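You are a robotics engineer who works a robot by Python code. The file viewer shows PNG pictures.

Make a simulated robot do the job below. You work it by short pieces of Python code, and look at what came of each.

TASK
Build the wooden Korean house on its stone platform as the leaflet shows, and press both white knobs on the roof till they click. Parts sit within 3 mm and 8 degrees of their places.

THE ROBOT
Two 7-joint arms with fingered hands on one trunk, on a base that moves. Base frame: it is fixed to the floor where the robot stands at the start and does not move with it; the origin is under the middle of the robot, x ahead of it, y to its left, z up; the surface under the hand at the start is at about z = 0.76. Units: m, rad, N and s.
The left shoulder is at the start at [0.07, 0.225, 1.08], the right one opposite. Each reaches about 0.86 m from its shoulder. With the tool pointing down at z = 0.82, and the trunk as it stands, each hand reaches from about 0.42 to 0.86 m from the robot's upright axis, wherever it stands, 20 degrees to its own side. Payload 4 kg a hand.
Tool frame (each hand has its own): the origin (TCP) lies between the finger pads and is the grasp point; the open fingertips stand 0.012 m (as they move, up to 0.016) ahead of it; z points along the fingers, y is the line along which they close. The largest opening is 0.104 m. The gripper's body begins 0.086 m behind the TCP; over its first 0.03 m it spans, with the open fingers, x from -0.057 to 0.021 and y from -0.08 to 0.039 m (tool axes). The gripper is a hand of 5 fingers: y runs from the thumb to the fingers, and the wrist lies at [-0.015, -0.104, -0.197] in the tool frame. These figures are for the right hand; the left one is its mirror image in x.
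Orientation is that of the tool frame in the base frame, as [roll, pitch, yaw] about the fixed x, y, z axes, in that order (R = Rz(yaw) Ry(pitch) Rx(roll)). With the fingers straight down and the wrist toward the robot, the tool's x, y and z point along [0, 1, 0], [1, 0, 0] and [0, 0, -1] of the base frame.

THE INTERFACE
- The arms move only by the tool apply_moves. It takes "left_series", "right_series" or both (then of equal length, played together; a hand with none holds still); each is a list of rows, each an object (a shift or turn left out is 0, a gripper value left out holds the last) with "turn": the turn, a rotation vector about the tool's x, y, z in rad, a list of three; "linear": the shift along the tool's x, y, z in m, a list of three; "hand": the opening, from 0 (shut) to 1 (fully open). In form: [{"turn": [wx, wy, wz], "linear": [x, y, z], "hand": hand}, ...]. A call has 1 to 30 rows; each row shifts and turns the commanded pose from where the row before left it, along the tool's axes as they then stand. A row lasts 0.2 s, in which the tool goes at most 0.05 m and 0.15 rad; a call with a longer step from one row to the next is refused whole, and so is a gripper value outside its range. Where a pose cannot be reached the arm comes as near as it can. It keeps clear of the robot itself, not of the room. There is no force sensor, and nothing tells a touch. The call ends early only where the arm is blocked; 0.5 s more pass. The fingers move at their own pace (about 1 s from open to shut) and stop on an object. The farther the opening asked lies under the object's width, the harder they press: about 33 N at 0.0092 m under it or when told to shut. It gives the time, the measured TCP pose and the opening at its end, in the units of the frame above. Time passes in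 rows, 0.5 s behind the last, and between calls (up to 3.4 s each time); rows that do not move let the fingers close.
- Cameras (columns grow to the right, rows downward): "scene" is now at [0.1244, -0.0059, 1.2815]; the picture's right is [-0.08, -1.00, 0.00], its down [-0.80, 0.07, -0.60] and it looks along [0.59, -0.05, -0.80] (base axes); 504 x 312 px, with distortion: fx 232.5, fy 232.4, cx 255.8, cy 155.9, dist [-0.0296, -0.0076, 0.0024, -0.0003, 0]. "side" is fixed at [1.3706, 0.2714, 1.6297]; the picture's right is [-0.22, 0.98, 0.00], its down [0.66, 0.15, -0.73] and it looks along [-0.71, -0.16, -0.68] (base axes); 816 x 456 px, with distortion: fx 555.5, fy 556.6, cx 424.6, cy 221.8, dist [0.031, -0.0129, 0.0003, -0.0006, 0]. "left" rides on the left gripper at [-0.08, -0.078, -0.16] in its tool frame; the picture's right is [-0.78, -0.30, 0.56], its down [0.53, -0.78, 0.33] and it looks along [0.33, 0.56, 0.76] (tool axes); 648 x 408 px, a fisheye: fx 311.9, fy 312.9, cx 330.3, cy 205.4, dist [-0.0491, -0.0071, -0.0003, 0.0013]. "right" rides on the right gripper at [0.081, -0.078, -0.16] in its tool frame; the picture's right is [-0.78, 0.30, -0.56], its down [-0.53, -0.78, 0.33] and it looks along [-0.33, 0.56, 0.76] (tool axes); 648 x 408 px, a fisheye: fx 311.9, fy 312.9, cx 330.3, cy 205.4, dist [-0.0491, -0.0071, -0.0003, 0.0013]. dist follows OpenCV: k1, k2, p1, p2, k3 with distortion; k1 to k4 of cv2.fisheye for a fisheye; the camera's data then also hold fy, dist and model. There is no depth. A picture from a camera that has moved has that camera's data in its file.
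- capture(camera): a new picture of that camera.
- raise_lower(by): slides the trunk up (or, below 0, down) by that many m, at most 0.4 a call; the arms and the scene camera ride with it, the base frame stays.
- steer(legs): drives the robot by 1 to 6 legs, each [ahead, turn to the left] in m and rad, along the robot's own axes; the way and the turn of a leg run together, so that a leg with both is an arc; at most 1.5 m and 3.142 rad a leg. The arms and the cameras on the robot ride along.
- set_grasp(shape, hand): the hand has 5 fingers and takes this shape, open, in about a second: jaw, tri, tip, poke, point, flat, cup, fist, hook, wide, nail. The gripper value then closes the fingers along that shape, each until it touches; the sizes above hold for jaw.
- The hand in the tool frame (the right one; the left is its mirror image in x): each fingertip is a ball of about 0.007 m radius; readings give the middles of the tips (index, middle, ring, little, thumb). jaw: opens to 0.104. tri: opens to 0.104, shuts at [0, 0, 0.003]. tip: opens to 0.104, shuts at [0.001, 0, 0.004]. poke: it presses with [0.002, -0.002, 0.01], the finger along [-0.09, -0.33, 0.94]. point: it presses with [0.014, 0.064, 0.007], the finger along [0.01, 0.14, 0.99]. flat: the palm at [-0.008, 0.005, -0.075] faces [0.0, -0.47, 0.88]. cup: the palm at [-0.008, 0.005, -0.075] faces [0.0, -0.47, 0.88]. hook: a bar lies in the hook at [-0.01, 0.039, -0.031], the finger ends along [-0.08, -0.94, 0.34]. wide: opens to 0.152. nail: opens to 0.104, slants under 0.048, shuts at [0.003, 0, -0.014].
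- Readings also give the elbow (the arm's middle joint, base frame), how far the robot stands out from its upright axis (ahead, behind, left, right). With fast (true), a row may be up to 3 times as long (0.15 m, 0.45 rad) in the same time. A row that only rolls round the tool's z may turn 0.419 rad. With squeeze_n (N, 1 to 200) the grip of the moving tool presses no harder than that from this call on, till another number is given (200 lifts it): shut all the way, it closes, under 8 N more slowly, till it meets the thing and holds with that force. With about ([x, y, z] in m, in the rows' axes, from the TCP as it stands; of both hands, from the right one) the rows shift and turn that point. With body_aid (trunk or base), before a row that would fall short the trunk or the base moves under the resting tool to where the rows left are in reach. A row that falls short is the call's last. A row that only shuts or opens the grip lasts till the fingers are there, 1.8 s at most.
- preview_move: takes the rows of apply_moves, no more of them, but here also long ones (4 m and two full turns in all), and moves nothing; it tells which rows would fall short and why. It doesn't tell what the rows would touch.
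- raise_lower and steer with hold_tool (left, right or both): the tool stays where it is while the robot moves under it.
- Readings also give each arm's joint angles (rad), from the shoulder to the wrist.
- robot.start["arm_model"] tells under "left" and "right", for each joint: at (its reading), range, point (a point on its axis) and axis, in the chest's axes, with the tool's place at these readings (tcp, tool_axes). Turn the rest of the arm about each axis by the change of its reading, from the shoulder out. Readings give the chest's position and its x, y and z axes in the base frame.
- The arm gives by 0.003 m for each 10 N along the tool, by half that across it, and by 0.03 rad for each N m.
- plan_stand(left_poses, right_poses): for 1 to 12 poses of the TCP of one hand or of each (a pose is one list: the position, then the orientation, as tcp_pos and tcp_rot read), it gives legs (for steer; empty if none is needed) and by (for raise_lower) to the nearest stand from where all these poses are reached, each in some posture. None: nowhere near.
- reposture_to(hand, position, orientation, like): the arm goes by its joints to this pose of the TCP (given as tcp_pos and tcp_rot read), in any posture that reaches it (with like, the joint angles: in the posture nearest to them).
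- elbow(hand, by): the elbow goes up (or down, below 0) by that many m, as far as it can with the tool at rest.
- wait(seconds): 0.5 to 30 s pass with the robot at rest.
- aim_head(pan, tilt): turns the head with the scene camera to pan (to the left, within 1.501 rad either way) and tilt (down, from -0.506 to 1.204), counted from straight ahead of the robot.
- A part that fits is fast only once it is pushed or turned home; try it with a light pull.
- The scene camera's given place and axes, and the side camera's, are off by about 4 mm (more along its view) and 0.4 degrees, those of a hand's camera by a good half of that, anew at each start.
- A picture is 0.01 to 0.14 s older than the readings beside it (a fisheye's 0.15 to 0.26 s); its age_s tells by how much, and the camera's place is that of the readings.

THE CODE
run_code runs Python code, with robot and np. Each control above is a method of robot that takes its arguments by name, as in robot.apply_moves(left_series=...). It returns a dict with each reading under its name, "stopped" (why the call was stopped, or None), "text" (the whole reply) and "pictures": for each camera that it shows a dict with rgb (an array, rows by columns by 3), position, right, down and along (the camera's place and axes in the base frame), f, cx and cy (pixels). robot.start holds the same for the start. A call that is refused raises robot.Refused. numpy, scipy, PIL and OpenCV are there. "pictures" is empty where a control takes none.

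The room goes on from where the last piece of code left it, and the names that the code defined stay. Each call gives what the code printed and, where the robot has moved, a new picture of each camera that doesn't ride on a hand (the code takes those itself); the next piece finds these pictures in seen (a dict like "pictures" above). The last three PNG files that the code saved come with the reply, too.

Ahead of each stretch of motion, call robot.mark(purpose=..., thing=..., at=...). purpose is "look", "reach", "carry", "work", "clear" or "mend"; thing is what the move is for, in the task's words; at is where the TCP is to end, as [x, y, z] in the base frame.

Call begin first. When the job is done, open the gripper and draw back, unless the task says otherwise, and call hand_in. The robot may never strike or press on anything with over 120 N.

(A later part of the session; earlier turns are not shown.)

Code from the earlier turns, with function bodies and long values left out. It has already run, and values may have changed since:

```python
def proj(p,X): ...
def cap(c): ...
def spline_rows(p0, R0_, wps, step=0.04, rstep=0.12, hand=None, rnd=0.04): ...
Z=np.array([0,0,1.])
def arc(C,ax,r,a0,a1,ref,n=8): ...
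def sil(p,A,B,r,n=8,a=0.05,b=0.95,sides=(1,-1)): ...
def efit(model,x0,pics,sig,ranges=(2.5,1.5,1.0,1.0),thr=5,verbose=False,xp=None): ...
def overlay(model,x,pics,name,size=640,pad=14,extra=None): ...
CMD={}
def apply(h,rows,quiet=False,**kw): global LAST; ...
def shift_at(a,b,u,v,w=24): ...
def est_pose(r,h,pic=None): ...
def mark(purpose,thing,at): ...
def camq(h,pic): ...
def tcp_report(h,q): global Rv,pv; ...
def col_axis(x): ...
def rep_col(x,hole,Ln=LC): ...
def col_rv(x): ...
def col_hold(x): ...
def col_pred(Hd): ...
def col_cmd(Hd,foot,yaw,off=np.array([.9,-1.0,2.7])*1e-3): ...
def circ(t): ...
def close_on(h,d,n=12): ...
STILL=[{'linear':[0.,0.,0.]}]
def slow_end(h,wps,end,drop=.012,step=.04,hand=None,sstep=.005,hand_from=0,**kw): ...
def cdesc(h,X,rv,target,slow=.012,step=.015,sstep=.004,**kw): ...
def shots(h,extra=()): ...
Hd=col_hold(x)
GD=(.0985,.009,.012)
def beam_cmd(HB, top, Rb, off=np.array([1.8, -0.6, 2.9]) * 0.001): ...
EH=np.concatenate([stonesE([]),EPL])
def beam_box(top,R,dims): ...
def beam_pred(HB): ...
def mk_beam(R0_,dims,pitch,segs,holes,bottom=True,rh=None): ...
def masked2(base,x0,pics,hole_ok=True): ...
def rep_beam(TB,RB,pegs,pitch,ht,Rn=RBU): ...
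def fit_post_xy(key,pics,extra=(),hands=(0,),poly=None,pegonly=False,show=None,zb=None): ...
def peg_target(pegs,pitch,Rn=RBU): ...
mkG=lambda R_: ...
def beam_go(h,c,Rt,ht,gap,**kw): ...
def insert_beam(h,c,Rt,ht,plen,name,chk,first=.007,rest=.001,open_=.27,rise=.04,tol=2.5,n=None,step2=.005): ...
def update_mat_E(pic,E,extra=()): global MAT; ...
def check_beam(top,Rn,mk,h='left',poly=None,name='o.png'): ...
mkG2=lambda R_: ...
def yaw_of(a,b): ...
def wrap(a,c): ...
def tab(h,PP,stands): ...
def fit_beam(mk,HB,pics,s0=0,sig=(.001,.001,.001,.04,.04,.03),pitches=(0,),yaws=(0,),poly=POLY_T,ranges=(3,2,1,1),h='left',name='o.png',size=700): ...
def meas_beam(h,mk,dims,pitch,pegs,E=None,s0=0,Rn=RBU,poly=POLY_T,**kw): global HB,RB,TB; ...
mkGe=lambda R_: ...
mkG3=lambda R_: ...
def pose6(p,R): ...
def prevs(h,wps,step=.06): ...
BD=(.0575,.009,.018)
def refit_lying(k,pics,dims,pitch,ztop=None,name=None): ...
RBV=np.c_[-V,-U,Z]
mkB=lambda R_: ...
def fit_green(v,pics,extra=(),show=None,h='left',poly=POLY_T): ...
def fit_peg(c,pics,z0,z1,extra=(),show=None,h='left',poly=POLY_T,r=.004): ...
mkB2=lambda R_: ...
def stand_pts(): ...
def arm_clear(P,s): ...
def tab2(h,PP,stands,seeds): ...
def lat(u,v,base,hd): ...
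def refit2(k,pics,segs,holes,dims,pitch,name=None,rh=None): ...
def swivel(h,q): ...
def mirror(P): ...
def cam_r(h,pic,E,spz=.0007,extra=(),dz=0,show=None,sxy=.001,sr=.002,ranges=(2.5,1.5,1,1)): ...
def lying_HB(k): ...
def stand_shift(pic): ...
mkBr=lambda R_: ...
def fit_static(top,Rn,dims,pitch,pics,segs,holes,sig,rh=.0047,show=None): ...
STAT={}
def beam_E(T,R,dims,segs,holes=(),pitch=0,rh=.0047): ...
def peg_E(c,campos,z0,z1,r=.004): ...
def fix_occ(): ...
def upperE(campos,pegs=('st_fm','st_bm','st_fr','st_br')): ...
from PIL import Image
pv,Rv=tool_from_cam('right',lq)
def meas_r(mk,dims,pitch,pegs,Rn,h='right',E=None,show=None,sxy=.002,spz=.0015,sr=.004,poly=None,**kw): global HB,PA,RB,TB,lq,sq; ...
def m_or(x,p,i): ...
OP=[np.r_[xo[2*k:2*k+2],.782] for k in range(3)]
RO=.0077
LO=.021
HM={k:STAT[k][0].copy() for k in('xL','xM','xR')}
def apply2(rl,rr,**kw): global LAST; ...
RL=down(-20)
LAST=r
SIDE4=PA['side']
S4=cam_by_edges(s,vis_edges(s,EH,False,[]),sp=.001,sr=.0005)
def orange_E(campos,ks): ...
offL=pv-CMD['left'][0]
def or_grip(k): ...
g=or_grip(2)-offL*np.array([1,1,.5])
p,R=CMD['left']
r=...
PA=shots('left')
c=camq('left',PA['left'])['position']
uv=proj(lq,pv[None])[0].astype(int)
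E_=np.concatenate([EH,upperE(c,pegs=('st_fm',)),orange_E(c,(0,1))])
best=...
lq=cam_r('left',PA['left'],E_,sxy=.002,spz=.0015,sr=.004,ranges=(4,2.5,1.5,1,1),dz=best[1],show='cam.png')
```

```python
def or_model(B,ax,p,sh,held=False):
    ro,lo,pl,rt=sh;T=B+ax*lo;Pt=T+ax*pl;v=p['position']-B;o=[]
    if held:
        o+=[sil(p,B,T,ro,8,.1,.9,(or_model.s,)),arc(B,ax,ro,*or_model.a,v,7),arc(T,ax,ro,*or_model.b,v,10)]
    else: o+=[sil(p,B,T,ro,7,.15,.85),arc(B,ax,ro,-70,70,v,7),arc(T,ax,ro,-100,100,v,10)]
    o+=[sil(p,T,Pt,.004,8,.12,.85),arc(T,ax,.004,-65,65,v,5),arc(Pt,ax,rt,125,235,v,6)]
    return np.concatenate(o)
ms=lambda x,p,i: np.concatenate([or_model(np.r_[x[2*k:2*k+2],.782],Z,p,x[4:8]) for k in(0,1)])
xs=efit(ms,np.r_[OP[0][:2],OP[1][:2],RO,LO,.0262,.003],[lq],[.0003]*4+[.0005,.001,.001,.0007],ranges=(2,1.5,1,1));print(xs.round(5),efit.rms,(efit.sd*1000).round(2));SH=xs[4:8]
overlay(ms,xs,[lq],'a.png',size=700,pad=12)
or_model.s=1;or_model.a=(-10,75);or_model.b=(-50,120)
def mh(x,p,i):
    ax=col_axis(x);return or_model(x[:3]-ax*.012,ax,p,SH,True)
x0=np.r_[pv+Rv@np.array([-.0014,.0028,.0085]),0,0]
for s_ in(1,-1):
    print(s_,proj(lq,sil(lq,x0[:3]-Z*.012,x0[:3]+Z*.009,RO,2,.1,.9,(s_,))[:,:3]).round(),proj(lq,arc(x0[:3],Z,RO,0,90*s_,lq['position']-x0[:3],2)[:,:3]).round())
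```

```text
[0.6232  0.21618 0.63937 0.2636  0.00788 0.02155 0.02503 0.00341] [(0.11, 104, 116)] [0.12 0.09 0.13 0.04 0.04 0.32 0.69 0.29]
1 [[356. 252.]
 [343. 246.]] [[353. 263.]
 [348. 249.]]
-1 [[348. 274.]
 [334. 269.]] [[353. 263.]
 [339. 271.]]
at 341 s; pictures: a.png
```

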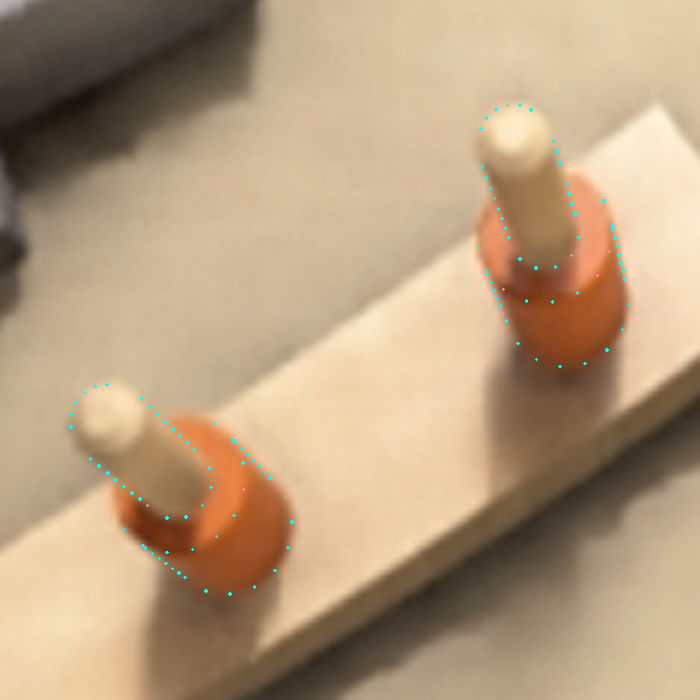

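```python
or_model.a=(-25,80);or_model.b=(-45,140)
def fit_or(x0,sig=(.0008,.0008,.0005,.08,.08),starts=((0,0),(.06,0),(-.06,0),(0,.06),(0,-.06)),name='o.png'):
    best=None
    for s_ in starts:
        x=efit(mh,x0+np.r_[0,0,0,s_],[lq],sig,ranges=(3,2,1,1),xp=x0);m=efit.rms[0];sc=m[0]+2*(1-m[1]/m[2])
        if best is None or sc<best[0]: best=(sc,x,efit.rms,efit.sd)
    x=best[1];ax=col_axis(x);print('grip pt in tool',(Rv.T@(x[:3]-pv)*1000).round(1),'axis in tool deg',np.degrees(-(Rv.T@ax)[:2]).round(1),best[2],'sd',(best[3]*1000).round(1))
    if name: overlay(mh,x,[lq],name,size=700,pad=14)
    return x
xh=fit_or(x0)
```

```text
grip pt in tool [-0.5  3.3  7.8] axis in tool deg [ 0.9 -2.9] [(0.21, 50, 52)] sd [0.3 0.1 0.4 5.8 3.7]
at 341 s; pictures: o.png
```

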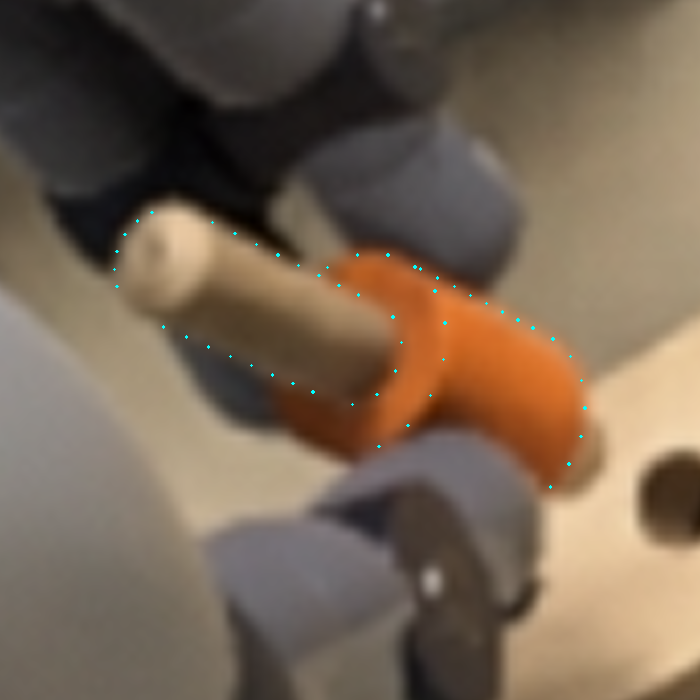

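```python
def or_foot(x): ax=col_axis(x);return np.r_[x[:3]-ax*.012,x[3:]]
def meas_or(hole,extraE=(),ks=(),show=None,name='o.png'):
    global PA,lq,xh,Hd
    PA=shots('left');c=camq('left',PA['left'])['position']
    E_=np.concatenate([EH,upperE(c,pegs=('st_fm',))]+([orange_E(c,ks)] if ks else [])+list(extraE));best=None
    pe_,Re_=est_pose(LAST,'left');bb=[(pe_+Re_@np.array([0,.003,.002]),Re_.T,np.array([.009,.009,.028]))]
    import io,contextlib
    for dz in(0,.002,-.002):
        with contextlib.redirect_stdout(io.StringIO()): q=cam_r('left',PA['left'],E_,extra=bb,sxy=.002,spz=.002,sr=.004,ranges=(4,2.5,1.5,1,1),dz=dz)
        m=efit.rms[0];sc=m[0]+2*(1-m[1]/m[2])+abs(dz)*5
        if best is None or sc<best[0]: best=(sc,dz)
    lq=cam_r('left',PA['left'],E_,extra=bb,sxy=.002,spz=.002,sr=.004,ranges=(4,2.5,1.5,1,1),dz=best[1],show=show);print('  sd',(efit.sd*1000).round(2));tcp_report('left',lq)
    f=col_pred(Hd);x0=np.r_[f[:3]+col_axis(f)*.012,f[3:]]
    xh=fit_or(x0,sig=(.0006,.0006,.0004,.05,.05),name=name);Hd=col_hold(or_foot(xh))
    if hole is not None: rep_col(or_foot(xh),hole,Ln=SH[1])
Hd=col_hold(or_foot(xh))
pe,Re=col_cmd(Hd,HM['xL']+Z*.019,-20,off=np.array([1.,-.5,0])*1e-3);p,R=CMD['left']
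mark('carry','orange post',pe)
r=slow_end('left',[(p+np.array([.02,0,.125]),R),(pe+np.array([-.03,0,.03]),Re)],(pe,Re),drop=.01,step=.035,sstep=.005)
meas_or(HM['xL'],ks=(0,1),show='cam.png')
```

```text
t 343.6 cmd [0.8536 0.3457 0.956 ] dev(mm) [-0.   1.3 -0.7] rot(mrad) [ 0. -2.  6.] open 0.0145 stopped None q [0.86, 0.14, -0.61, 0.97, 0.77, -1.02, -0.34]
left tcp shift [ 0.7 -1.1 -1.9] turn [-2.3  0.7 -0.8] [(0.19, 269, 298)]
  sd [0.07 0.05 0.11 0.71 0.73 0.42]
tcp [0.8543 0.3458 0.9534] minus cmd (mm) [ 0.7  0.2 -2.6] [-2.4  0.6  6.3]
grip pt in tool [-0.8  3.2  7.7] axis in tool deg [ 0.9 -3.3] [(0.1, 45, 52)] sd [0.2 0.1 0.4 5.8 3.5]
foot [0.8573 0.3437 0.9338] peg tip off U,V (mm) 0.04 -0.72 tip above hole 6.4 tilt U,V deg [0.19 0.39] top in tool [-1.   3.8 -1.8]
at 344 s; pictures: scene, side, cam.png, o.png
```

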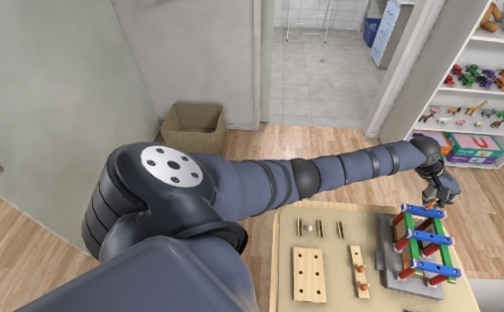

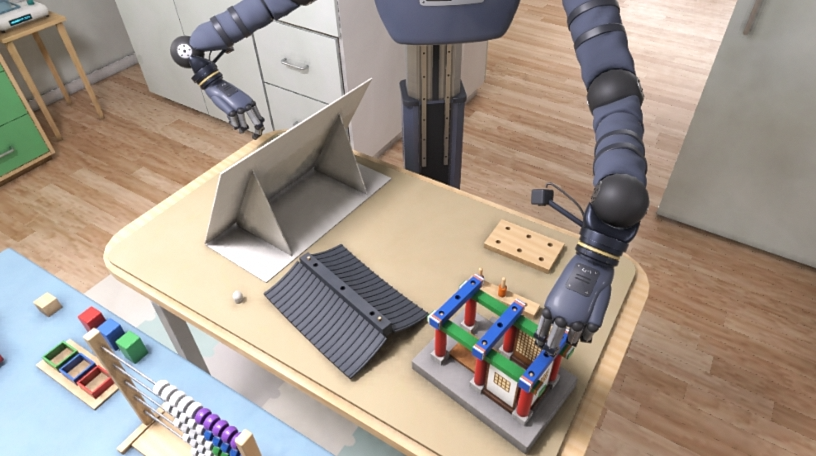

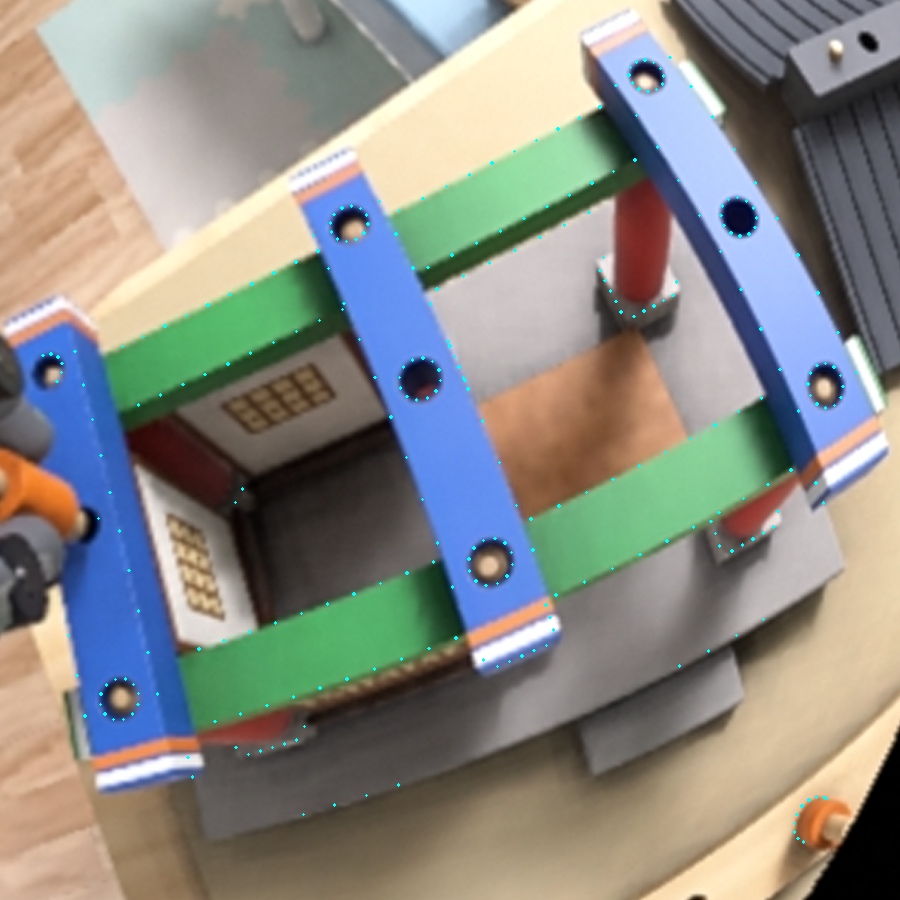

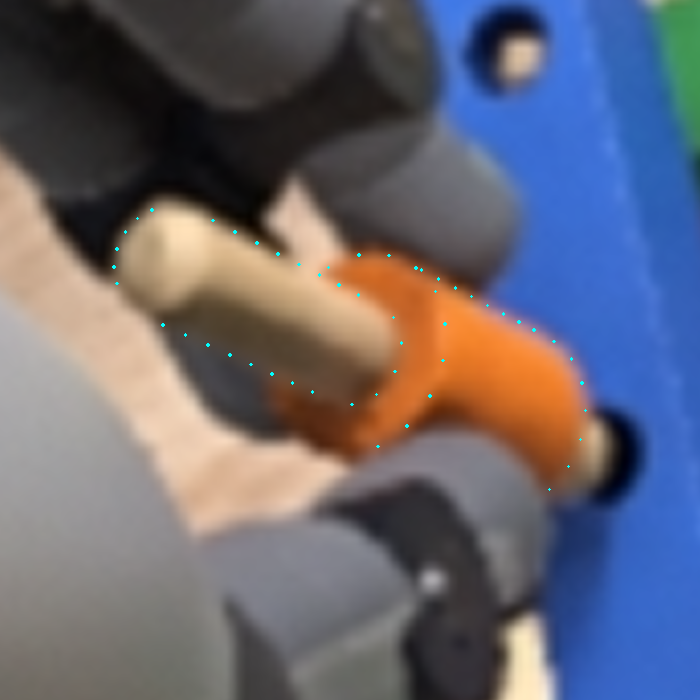

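```python
def ins_or(hole,nxt,gain=.8,first=.0068,rest=.001):
    h='left';x=or_foot(xh);p,R=CMD[h];ax=col_axis(x);d=(hole-(x[:3]-ax*.010))*gain;d[2]=0;height=x[2]-hole[2]
    dz0=(est_pose(LAST,h)[0]-p)[2];ref=PA[h];p1=p+d-Z*.0015;p2=p+d-Z*(height-first)
    mark('carry','orange post',p+d-Z*height)
    r=apply(h,spline_rows(p,R,[(p1,R)],step=.003,rnd=0)+spline_rows(p1,R,[(p2,R)],step=.004,rnd=0))
    dz=(est_pose(r,h)[0]-p2)[2]-dz0;pic=cap(h);uv=proj(lq,(x[:3]+ax*.03)[None])[0]
    s=shift_at(ref['rgb'],pic['rgb'],int(uv[0]),int(uv[1]),9);print('extra dz',round(dz*1000,1),'part shift px',s);ins_or.pic=pic
    if dz>.0016 or s is None or np.hypot(*s[0])>2.2: print('NOT IN');return False
    p3=p+d-Z*(height-rest)
    r=apply(h,spline_rows(p2,R,[(p3,R)],step=.0035,rnd=0)+[{'hand':.27}])
    dz=(est_pose(r,h)[0]-p3)[2]-dz0;print('extra dz',round(dz*1000,1))
    return True
def to_next_or(k,off):
    p,R=CMD['left'];g=or_grip(k)-off;mark('reach','orange post',g+Z*.048)
    rows=spline_rows(p,R,[(p+Z*.008,R)],step=.008,rnd=0)+spline_rows(p+Z*.008,R,[(p+Z*.052,R)],step=.022,rnd=0)
    r2=spline_rows(p+Z*.052,R,[(p+Z*.066+(g-p)*np.array([.12,.12,0]),R),(np.r_[g[:2]+(p-g)[:2]*.2,.985],RL),(g+Z*.11,RL),(g+Z*.058,RL)],step=.04,rnd=.025,hand=.33)
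    return apply('left',rows+r2+spline_rows(g+Z*.058,RL,[(g+Z*.048,RL)],step=.005,rnd=0)+STILL)
def loc_left(ks,extraE=(),show=None):
    global PA,lq
    import io,contextlib
    PA=shots('left');c=camq('left',PA['left'])['position'];E_=np.concatenate([EH,upperE(c,pegs=('st_fm',))]+([orange_E(c,ks)] if ks else [])+list(extraE));best=None
    for dz in(0,.002,-.002):
        with contextlib.redirect_stdout(io.StringIO()): q=cam_r('left',PA['left'],E_,sxy=.002,spz=.002,sr=.004,ranges=(4,2.5,1.5,1,1),dz=dz)
        m=efit.rms[0];sc=m[0]+2*(1-m[1]/m[2])+abs(dz)*5
        if best is None or sc<best[0]: best=(sc,dz)
    lq=cam_r('left',PA['left'],E_,sxy=.002,spz=.002,sr=.004,ranges=(4,2.5,1.5,1,1),dz=best[1],show=show);tcp_report('left',lq)
for k in('xL','xM','xR'):
    t,Rk=fit_static(STAT[k][0],RBV,BD,.0425,[S4,lq],[(-.044,.044,10)],[-1,0,1] if k!='xL' else [-1,1],[.001,.001,.0001,.001,.001,.02])
    if k!='xL': STAT[k]=(t,Rk);HM[k]=np.r_[t[:2],.9174]
if ins_or(HM['xL'],1):
    r=to_next_or(1,np.array([1,-.3,0])*1e-3)
    loc_left((0,1),show='cam.png');print('post in tool',Rv.T@(OP[1]-pv)*1000);stand_shift(PA['side'])
```

```text
off U,V,z [-0.03 -0.08 -0.11] rot deg [-0.01 -0.02  0.6 ] [(0.12, 53, 54), (0.29, 46, 54)]
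off U,V,z [-0.   -0.13 -0.06] rot deg [ 0.   -0.01  1.16] [(0.2, 66, 66), (0.1, 56, 56)]
off U,V,z [-0.07 -0.11 -0.06] rot deg [ 0.01 -0.01  0.1 ] [(0.2, 65, 66), (0.11, 66, 66)]
t 344.7 cmd [0.8541 0.3454 0.9464] dev(mm) [-1.   0.5 -1.4] rot(mrad) [-2. -2.  6.] open 0.0145 stopped None q [0.86, 0.13, -0.61, 0.95, 0.77, -1.0, -0.35]
extra dz -0.6 part shift px ([0.009999999776482582, 0.019999999552965164], 0.999)
t 346.8 cmd [0.8541 0.3454 0.9406] dev(mm) [-0.5  0.5 -1.1] rot(mrad) [-2. -2.  6.] open 0.0276 stopped None q [0.86, 0.13, -0.61, 0.93, 0.77, -0.98, -0.36]
extra dz -0.4
t 350.5 cmd [0.638  0.2646 0.85  ] dev(mm) [-0.5 -0.8  0.3] rot(mrad) [-6.  3.  9.] open 0.0340 stopped None q [0.25, 0.4, -0.72, 1.76, 0.43, -1.03, 0.06]
left tcp shift [ 0.7 -0.1  2.8] turn [ 0.  -2.2 -5.3] [(0.21, 312, 340)]
tcp [0.6383 0.2637 0.8511] minus cmd (mm) [ 0.3 -0.9  1.1] [-6.8 -0.3  3.2]
post in tool [ 0.68626906  1.28177902 69.07060392]
stand from start (mm) {'far base': [-10.0, 26.0], 'far foot': None, 'near top': [-1.0, 41.0]}
at 351 s; pictures: scene, side, cam.png
```

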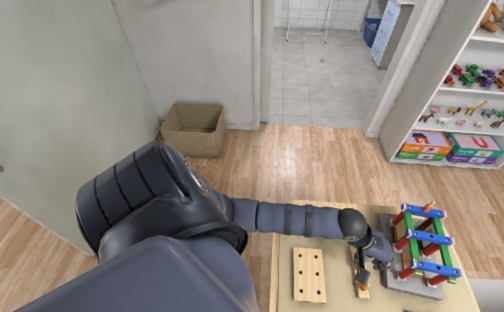

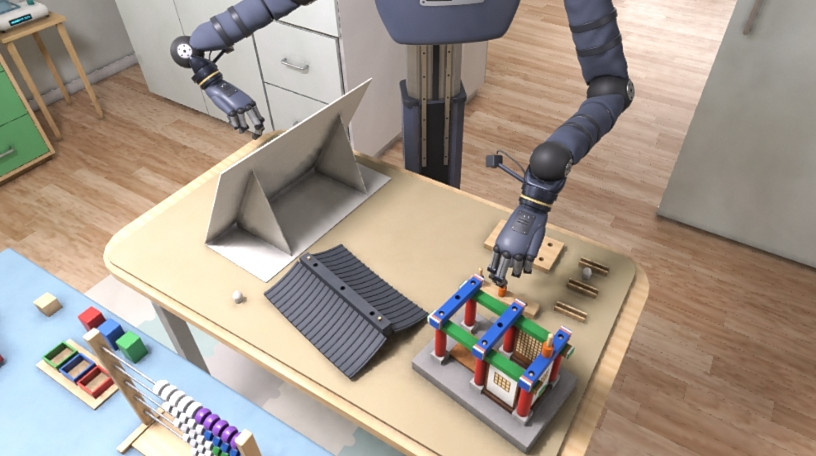

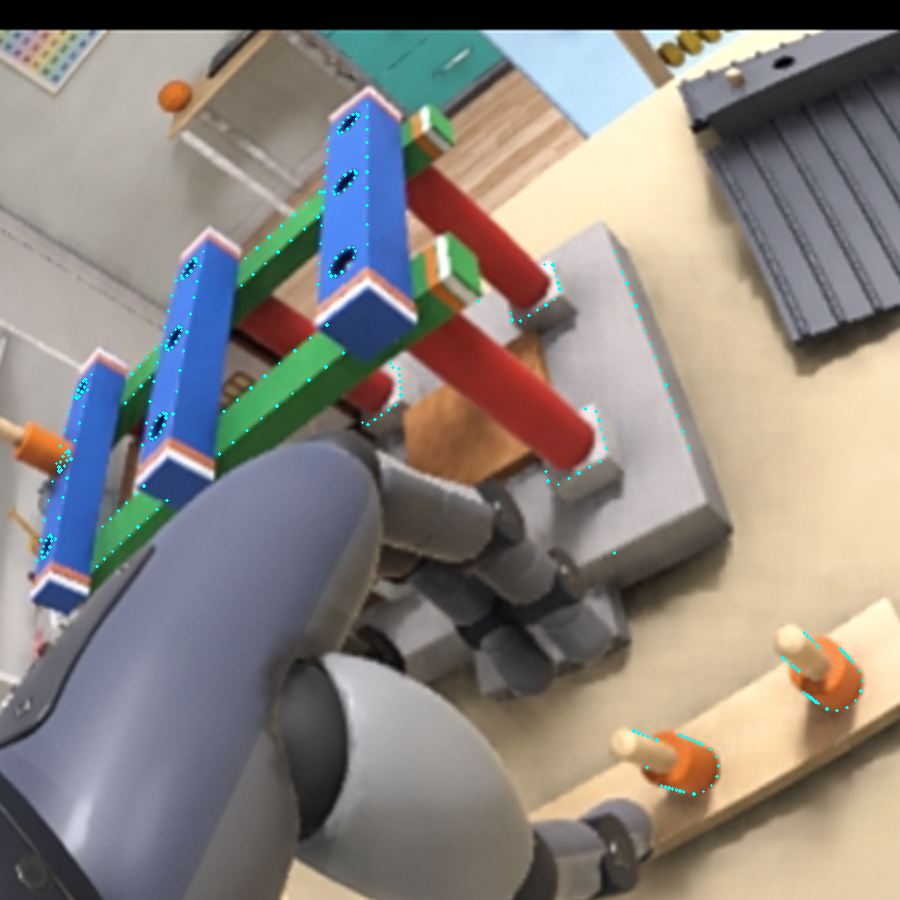

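```python
PLACED={'xL':HM['xL'].copy()}
def upperE(campos,pegs=()):
    o=[beam_E(*STAT[k],GD,[(-.075,-.012,10),(.012,.07,10)]) for k in('gb','gf')]
    o+=[beam_E(*STAT[k],BD,[(-.044,.044,10)] if k not in PLACED else [(-.044,-.016,4),(.016,.044,4)],(-1,1) if k in PLACED or k==upperE.tgt else (-1,0,1),.0425) for k in('xL','xM','xR')]
    return np.concatenate(o)
upperE.tgt=None
Hd0=Hd
def pick_or(k,key):
    global Hd
    p,R=CMD['left'];off=pv-p;g=OP[k]+Z*.0205-RL@np.array([-.0006,.002,0])-off*np.array([1,1,0])+Z*.0003
    mark('reach','orange post',g)
    r=slow_end('left',[(g+Z*.036,RL)],(g,RL),drop=.012,step=.015,sstep=.006)
    r=close_on('left',[0,0,0],n=12);c_,rad=circ(r['left_fingertips']);assert .0122<rad<.0145 and np.hypot(*c_)<.005
    Hd=Hd0;pe,Re=col_cmd(Hd,HM[key]+Z*.0205,-20,off=np.array([.7,0,-1])*1e-3);p,R=CMD['left'];mark('carry','orange post',pe)
    rows=spline_rows(p,R,[(p+Z*.016,R)],step=.008,rnd=0)+spline_rows(p+Z*.016,R,[(p+Z*.06,R),(p+np.array([.015,0,.172]),R),(pe+np.array([-.025,0,.028]),Re),(pe+Z*.01,Re)],step=.033,rnd=.02)+spline_rows(pe+Z*.01,Re,[(pe,Re)],step=.005,rnd=0)+STILL
    return apply('left',rows)
upperE.tgt='xM'
r=pick_or(1,'xM');print(circ(r['left_fingertips']))
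meas_or(HM['xM'],ks=(0,),show='cam.png')
```

```text
t 352.1 cmd [0.6378 0.2656 0.8028] dev(mm) [-1.1 -2.  -0.7] rot(mrad) [-6.  3.  9.] open 0.0340 stopped None q [0.22, 0.37, -0.75, 1.62, 0.42, -0.89, 0.02]
t 354.4 cmd [0.6378 0.2656 0.8028] dev(mm) [-1.  -2.  -0.5] rot(mrad) [-5.  3.  9.] open 0.0105 stopped None q [0.22, 0.37, -0.75, 1.62, 0.42, -0.89, 0.02]
  tips [[-0.0084, 0.0104, 0.004], [0.0086, 0.0123, 0.003], [0.025, -0.0073, -0.0565], [0.0359, -0.0084, -0.0634], [-0.0004, -0.0125, 0.0029]] (array([0.00126471, 0.00092894]), np.float64(0.013531725588502307))
t 358.4 cmd [0.8146 0.2708 0.9584] dev(mm) [ 0.9 -0.2 -1.2] rot(mrad) [-2.  0.  3.] open 0.0095 stopped None q [0.75, 0.17, -0.73, 1.29, 0.64, -1.08, -0.05]
(array([0.00098733, 0.00159432]), np.float64(0.013094615102406285))
left tcp shift [-0.4 -0.1  0.5] turn [ 0.3 -0.8 -4.2] [(0.19, 254, 269)]
  sd [0.06 0.05 0.09 0.58 0.65 0.34]
tcp [0.8151 0.2705 0.9577] minus cmd (mm) [ 0.5 -0.3 -0.8] [-3.3 -2.8  2.6]
grip pt in tool [-0.8  2.2  7.9] axis in tool deg [-1.1 -2.4] [(0.3, 30, 52)] sd [0.3 0.2 0.4 9.1 7.6]
foot [0.8173 0.2682 0.9379] peg tip off U,V (mm) -1.26 -0.46 tip above hole 10.5 tilt U,V deg [ 1.91 -1.44] top in tool [-0.6  2.6 -1.6]
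at 358 s; pictures: scene, side, cam.png, o.png
```

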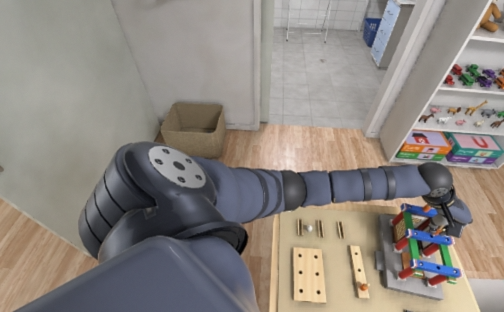

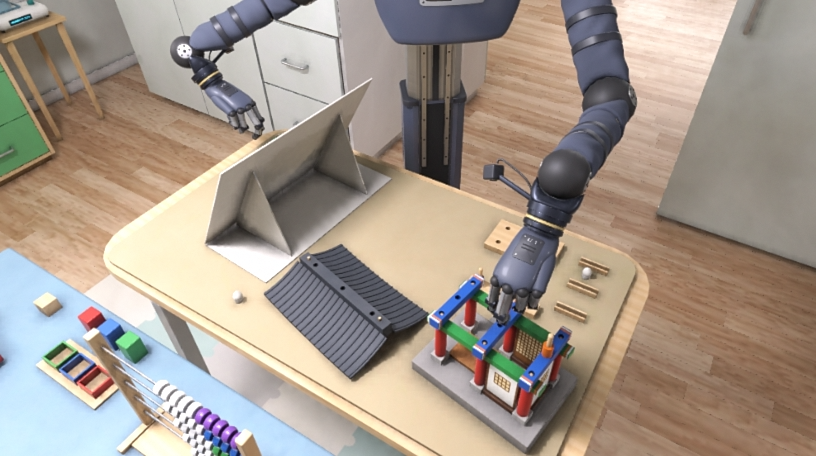

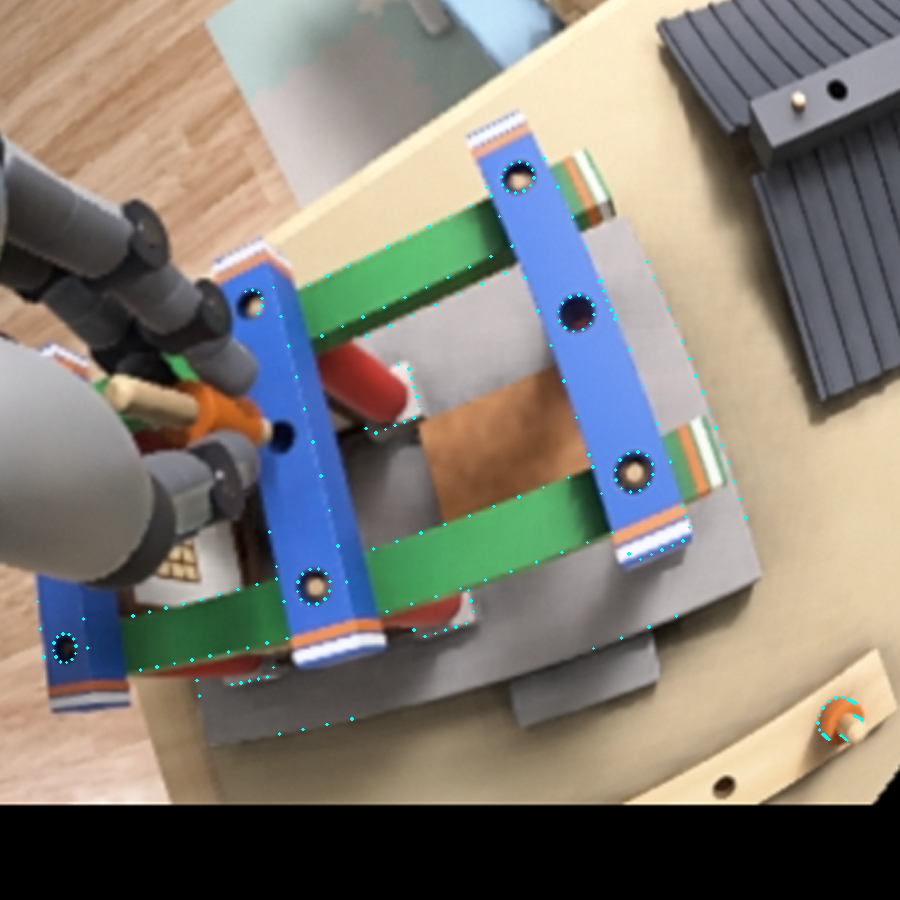

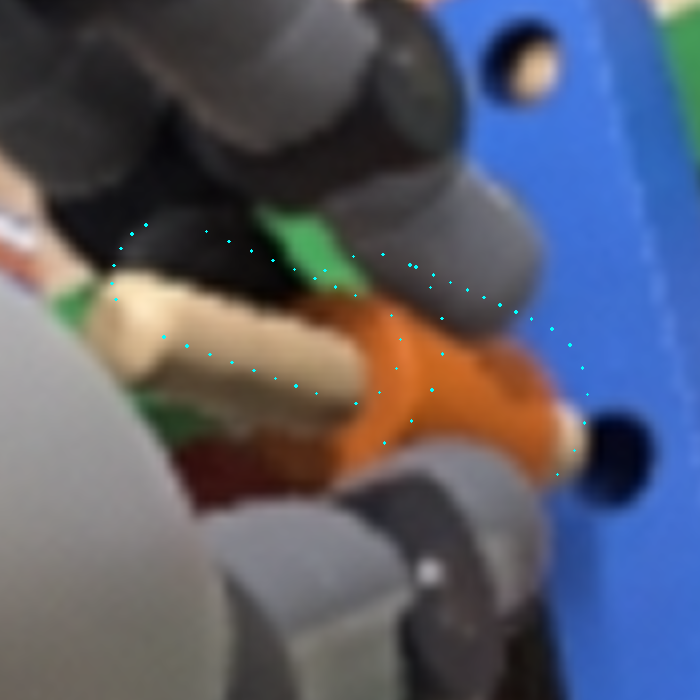

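```python
def fit_or2(sig=(.0012,.0012,.0005,.08,.08),name='o.png',z=.0079,a=(-25,60)):
    global xh,Hd
    or_model.a=a
    c_,_=circ(LAST['left_fingertips']);x0=np.r_[pv+Rv@np.array([c_[0]+.0006,c_[1]-.0002,z]),0,0];best=None
    for dy in(0,-.0015,.0015):
      for s_ in [(a_,b_) for a_ in(-.07,0,.07) for b_ in(-.07,0,.07)]:
        x=efit(mh,x0+np.r_[Rv[:,1]*dy,s_],[lq],sig,ranges=(3,2,1),xp=x0);m=efit.rms[0];sc=(m[0] or 1)+2*(1-m[1]/m[2])
        if best is None or sc<best[0]: best=(sc,x,efit.rms,efit.sd)
    x=best[1];ax=col_axis(x);print('grip pt in tool',(Rv.T@(x[:3]-pv)*1000).round(1),'axis in tool deg',np.degrees(-(Rv.T@ax)[:2]).round(1),best[2],'sd',(best[3]*1000).round(1))
    if name: overlay(mh,x,[lq],name,size=700,pad=14)
    xh=x;Hd=col_hold(or_foot(xh))
fit_or2();rep_col(or_foot(xh),HM['xM'],Ln=SH[1])
```

```text
grip pt in tool [2.3 0.9 7.6] axis in tool deg [-1.5  0. ] [(0.35, 44, 52)] sd [0.3 0.1 0.4 6.4 4.4]
foot [0.8176 0.2713 0.9381] peg tip off U,V (mm) 1.63 -1.25 tip above hole 10.7 tilt U,V deg [ 1.96 -3.9 ] top in tool [ 2.6  0.9 -1.9]
at 358 s; pictures: o.png
```

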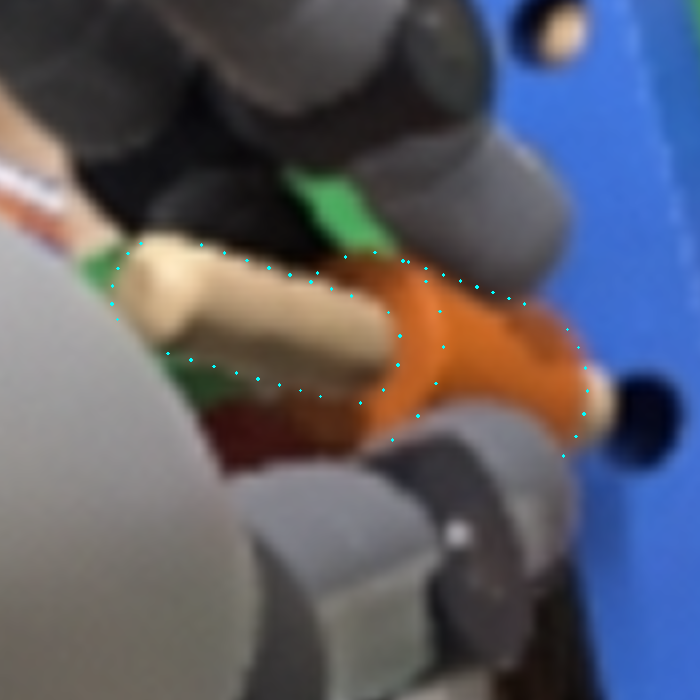

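```python
def or_go(hole,gap=.004):
    x=or_foot(xh);tip=x[:3]-col_axis(x)*.010;mark('carry','orange post',CMD['left'][0]-Z*(tip[2]-hole[2]-gap))
    return cdesc('left',tip,col_rv(x),hole+Z*gap)
def meas_or2(hole,ks=(),show=None):
    global PA,lq
    import io,contextlib
    with contextlib.redirect_stdout(io.StringIO()): meas_or(None,ks=ks,show=show,name=None)
    tcp_report('left',lq);fit_or2();rep_col(or_foot(xh),hole,Ln=SH[1])
or_go(HM['xM']);meas_or2(HM['xM'],ks=(0,))
```

```text
t 359.6 cmd [0.8162 0.267  0.9517] dev(mm) [ 0.2  0.8 -1.2] rot(mrad) [-4. -4.  4.] open 0.0095 stopped None q [0.78, 0.13, -0.76, 1.24, 0.6, -1.12, -0.04]
tcp [0.8169 0.2676 0.9515] minus cmd (mm) [ 0.7  0.7 -0.2] [-7.2 -5.4  2. ]
grip pt in tool [2.6 1.4 7.8] axis in tool deg [-1.8  0.2] [(0.19, 42, 52)] sd [0.3 0.1 0.5 5.7 4.5]
foot [0.8193 0.2696 0.9318] peg tip off U,V (mm) 1.13 0.46 tip above hole 4.4 tilt U,V deg [ 0.46 -0.47] top in tool [ 2.9  1.4 -1.8]
at 360 s; pictures: scene, side, o.png
```

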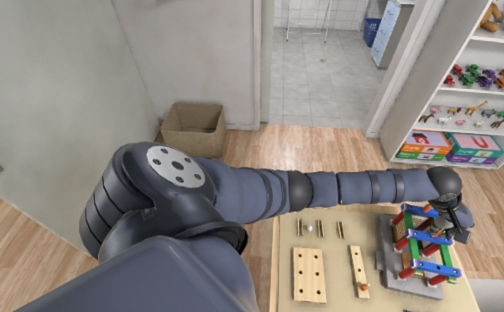

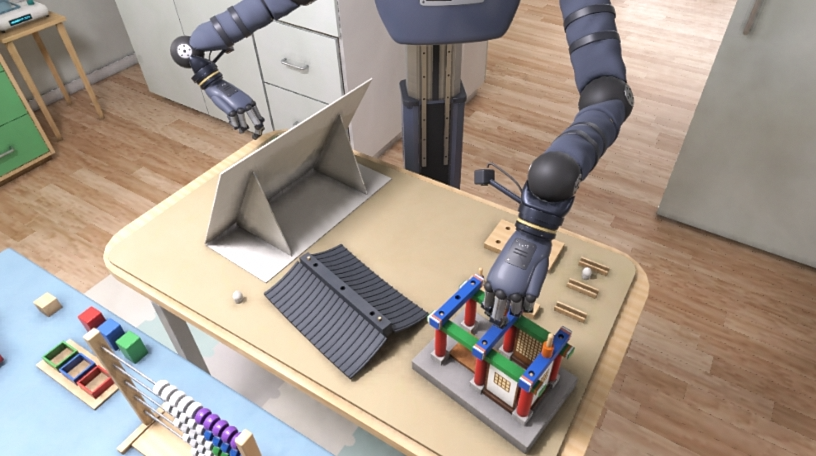

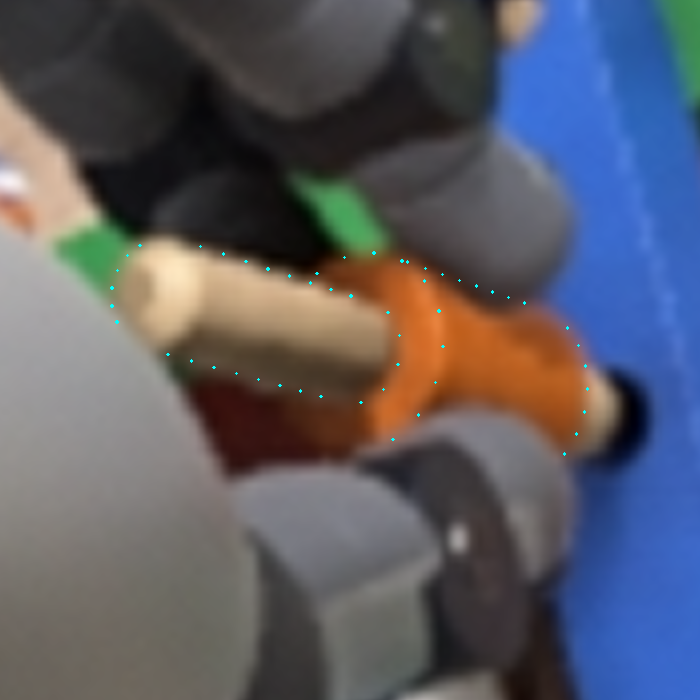

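```python
if ins_or(HM['xM'],0,gain=.7):
    PLACED['xM']=HM['xM'].copy();upperE.tgt=None
    r=to_next_or(0,np.array([.3,-1.,0])*1e-3)
    loc_left((0,),show='cam.png');print('post in tool',Rv.T@(OP[0]-pv)*1000);stand_shift(PA['side'])
```

```text
t 360.6 cmd [0.8156 0.2664 0.9441] dev(mm) [ 0.5  0.8 -1. ] rot(mrad) [-4. -4.  4.] open 0.0095 stopped None q [0.77, 0.13, -0.77, 1.23, 0.6, -1.1, -0.04]
extra dz 0.2 part shift px ([-0.05999999865889549, -0.03999999910593033], 0.999)
t 362.5 cmd [0.8156 0.2664 0.9383] dev(mm) [-0.8  0.9 -1.2] rot(mrad) [-5. -6.  4.] open 0.0297 stopped None q [0.76, 0.13, -0.77, 1.22, 0.59, -1.08, -0.05]
extra dz -0.0
t 366.0 cmd [0.6223 0.2181 0.85  ] dev(mm) [-0.2  0.2 -1.3] rot(mrad) [-1. -1.  8.] open 0.0350 stopped None q [0.26, 0.38, -0.86, 1.81, 0.31, -1.04, 0.23]
left tcp shift [-0.4 -0.3  1.9] turn [ 0.5 -0.6 -1.5] [(0.23, 215, 233)]
tcp [0.6217 0.218  0.8526] minus cmd (mm) [-0.6 -0.1  2.6] [-4.1 -2.9  7.4]
post in tool [-0.95254551  1.85783435 70.59498124]
stand from start (mm) {'far base': None, 'far foot': None, 'near top': None}
at 366 s; pictures: scene, side, cam.png
```

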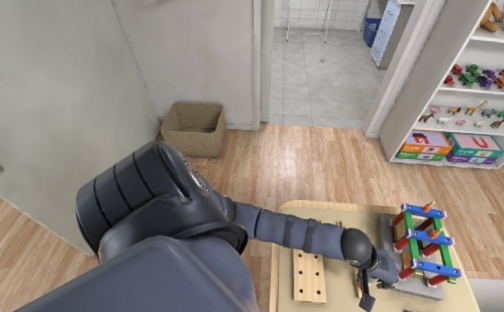

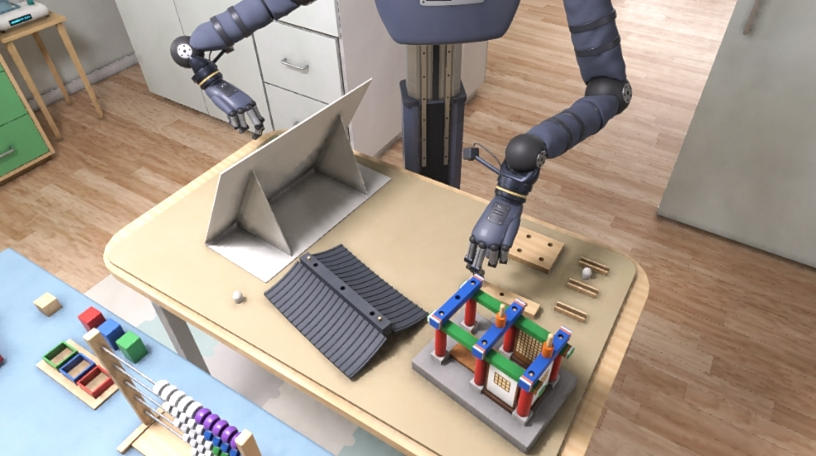

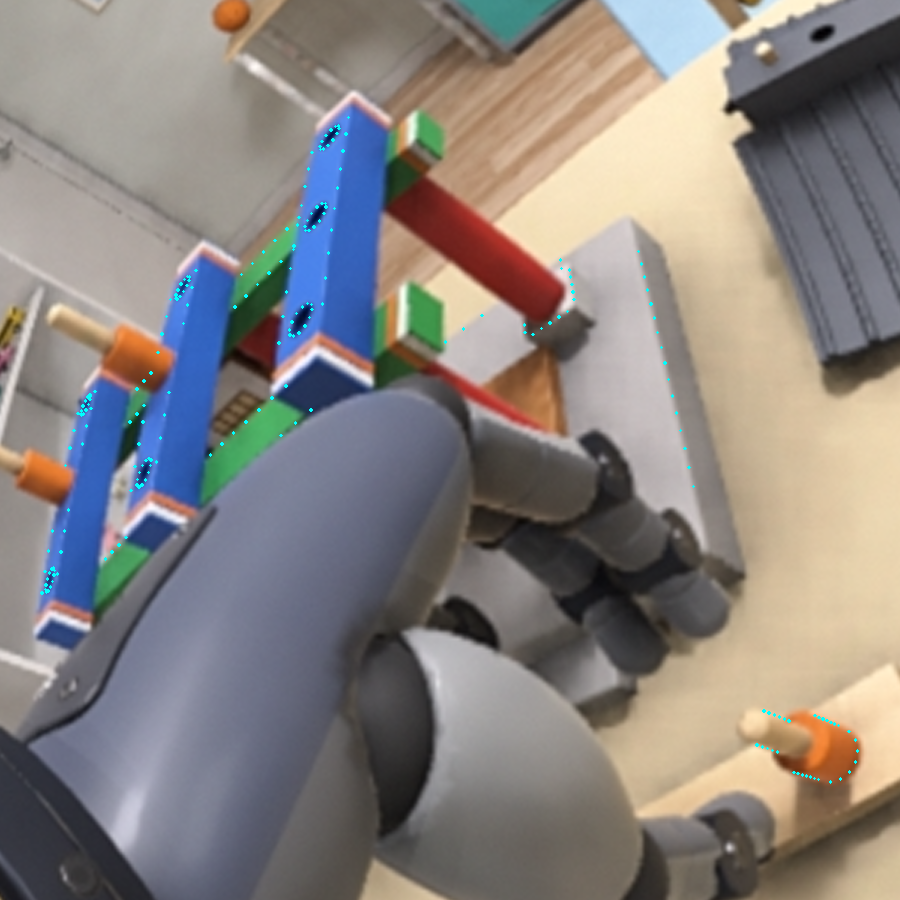

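```python
a_=np.array([0,.025,-1.]);a_/=np.linalg.norm(a_);Hd0=(np.array([.0005,.0018,.0078])-a_*.012,a_)
upperE.tgt='xR'
r=pick_or(0,'xR');print(circ(r['left_fingertips']))
meas_or2(HM['xR'],show='cam.png')
def stand_vs(pic,ref=SIDE4):
    print('stand px shift vs ref',[shift_at(ref['rgb'],pic['rgb'],u,v,10) for u,v in((268,274),(210,243),(366,84),(386,180))])
stand_vs(PA['side'])
```

```text
t 367.7 cmd [0.6223 0.2175 0.8028] dev(mm) [-0.6 -1.3 -0.4] rot(mrad) [-4. -2.  8.] open 0.0350 stopped None q [0.23, 0.36, -0.88, 1.67, 0.28, -0.91, 0.21]
t 370.0 cmd [0.6223 0.2175 0.8028] dev(mm) [-0.5 -1.4 -0.1] rot(mrad) [-2. -3.  8.] open 0.0105 stopped None q [0.23, 0.36, -0.88, 1.67, 0.28, -0.91, 0.21]
  tips [[-0.0096, 0.0128, 0.0039], [0.0102, 0.0097, 0.0031], [0.0249, -0.0068, -0.0591], [0.036, -0.0077, -0.0661], [0.0002, -0.0102, 0.0024]] (array([-0.00101179,  0.0028715 ]), np.float64(0.013127548904355746))
t 373.6 cmd [0.7749 0.1939 0.9587] dev(mm) [-0.2  1.2  0.6] rot(mrad) [-2.  0.  6.] open 0.0085 stopped None q [0.67, 0.1, -0.82, 1.48, 0.46, -1.2, 0.15]
(array([-0.00103774,  0.00193329]), np.float64(0.012854472790796139))
tcp [0.7745 0.1941 0.9612] minus cmd (mm) [-0.4  0.2  2.5] [-5.8 -4.1  3. ]
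grip pt in tool [-0.7  1.9  7.7] axis in tool deg [ 0.3 -3.3] [(0.19, 50, 52)] sd [0.3 0.1 0.4 5.5 3.6]
foot [0.776  0.1928 0.9415] peg tip off U,V (mm) -1.52 -1.33 tip above hole 14.1 tilt U,V deg [0.12 1.58] top in tool [-0.7  2.5 -1.8]
stand px shift vs ref [([-0.44999998807907104, 0.7599999904632568], 0.899), ([-0.0, 0.2199999988079071], 0.984), ([-0.009999999776482582, 1.0], 0.791), ([0.5699999928474426, 0.44999998807907104], 0.836)]
at 374 s; pictures: scene, side, cam.png, o.png
```

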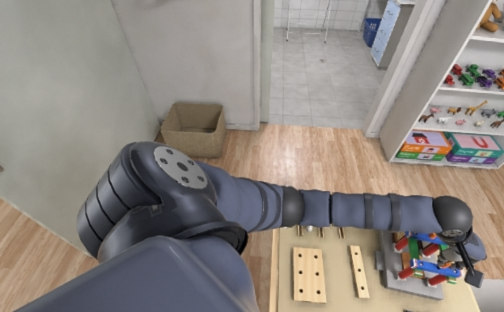

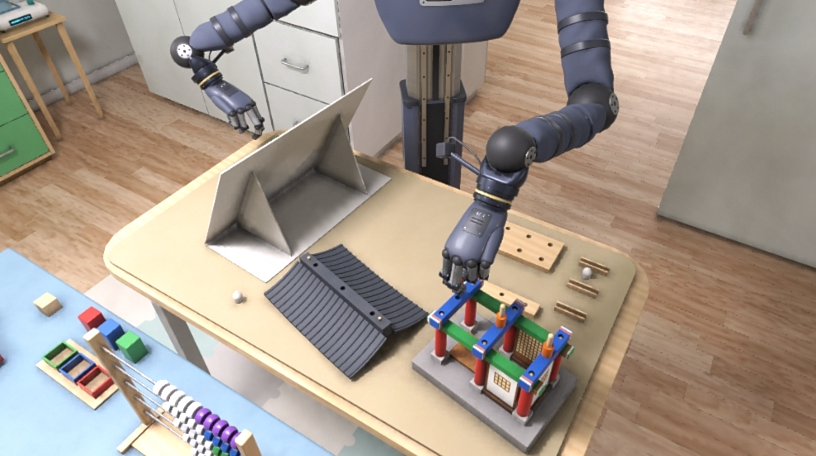

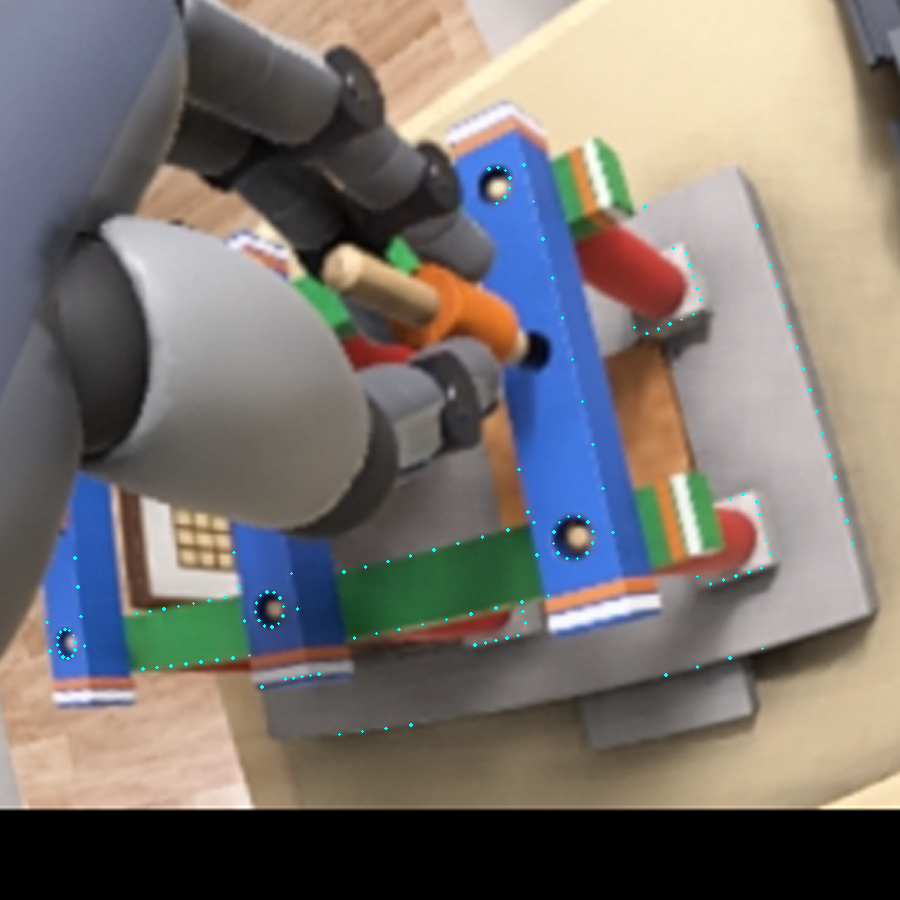

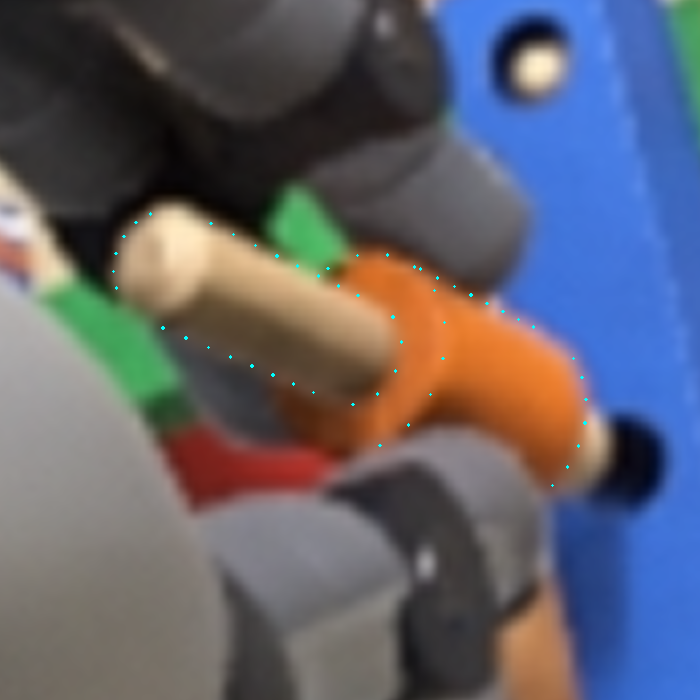

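```python
x=or_foot(xh);tip=x[:3]-col_axis(x)*.010;t_=HM['xR'].copy();t_[:2]+=.25*(tip-HM['xR'])[:2]
or_go(t_);meas_or2(HM['xR'])
```

```text
t 374.8 cmd [0.7756 0.1947 0.9485] dev(mm) [-0.3  0.4 -0.7] rot(mrad) [-8.  3.  7.] open 0.0079 stopped None q [0.64, 0.11, -0.82, 1.47, 0.46, -1.14, 0.14]
tcp [0.7754 0.1946 0.9477] minus cmd (mm) [-0.1 -0.1 -0.8] [-8.7 -0.7  3.5]
grip pt in tool [-0.3  1.3  7.8] axis in tool deg [-0.4 -1.9] [(0.23, 47, 52)] sd [0.3 0.1 0.4 5.9 4. ]
foot [0.7771 0.1934 0.928 ] peg tip off U,V (mm) -0.61 -0.09 tip above hole 0.6 tilt U,V deg [ 0.75 -1.46] top in tool [-0.3  1.6 -1.7]
at 375 s; pictures: scene, side, o.png
```

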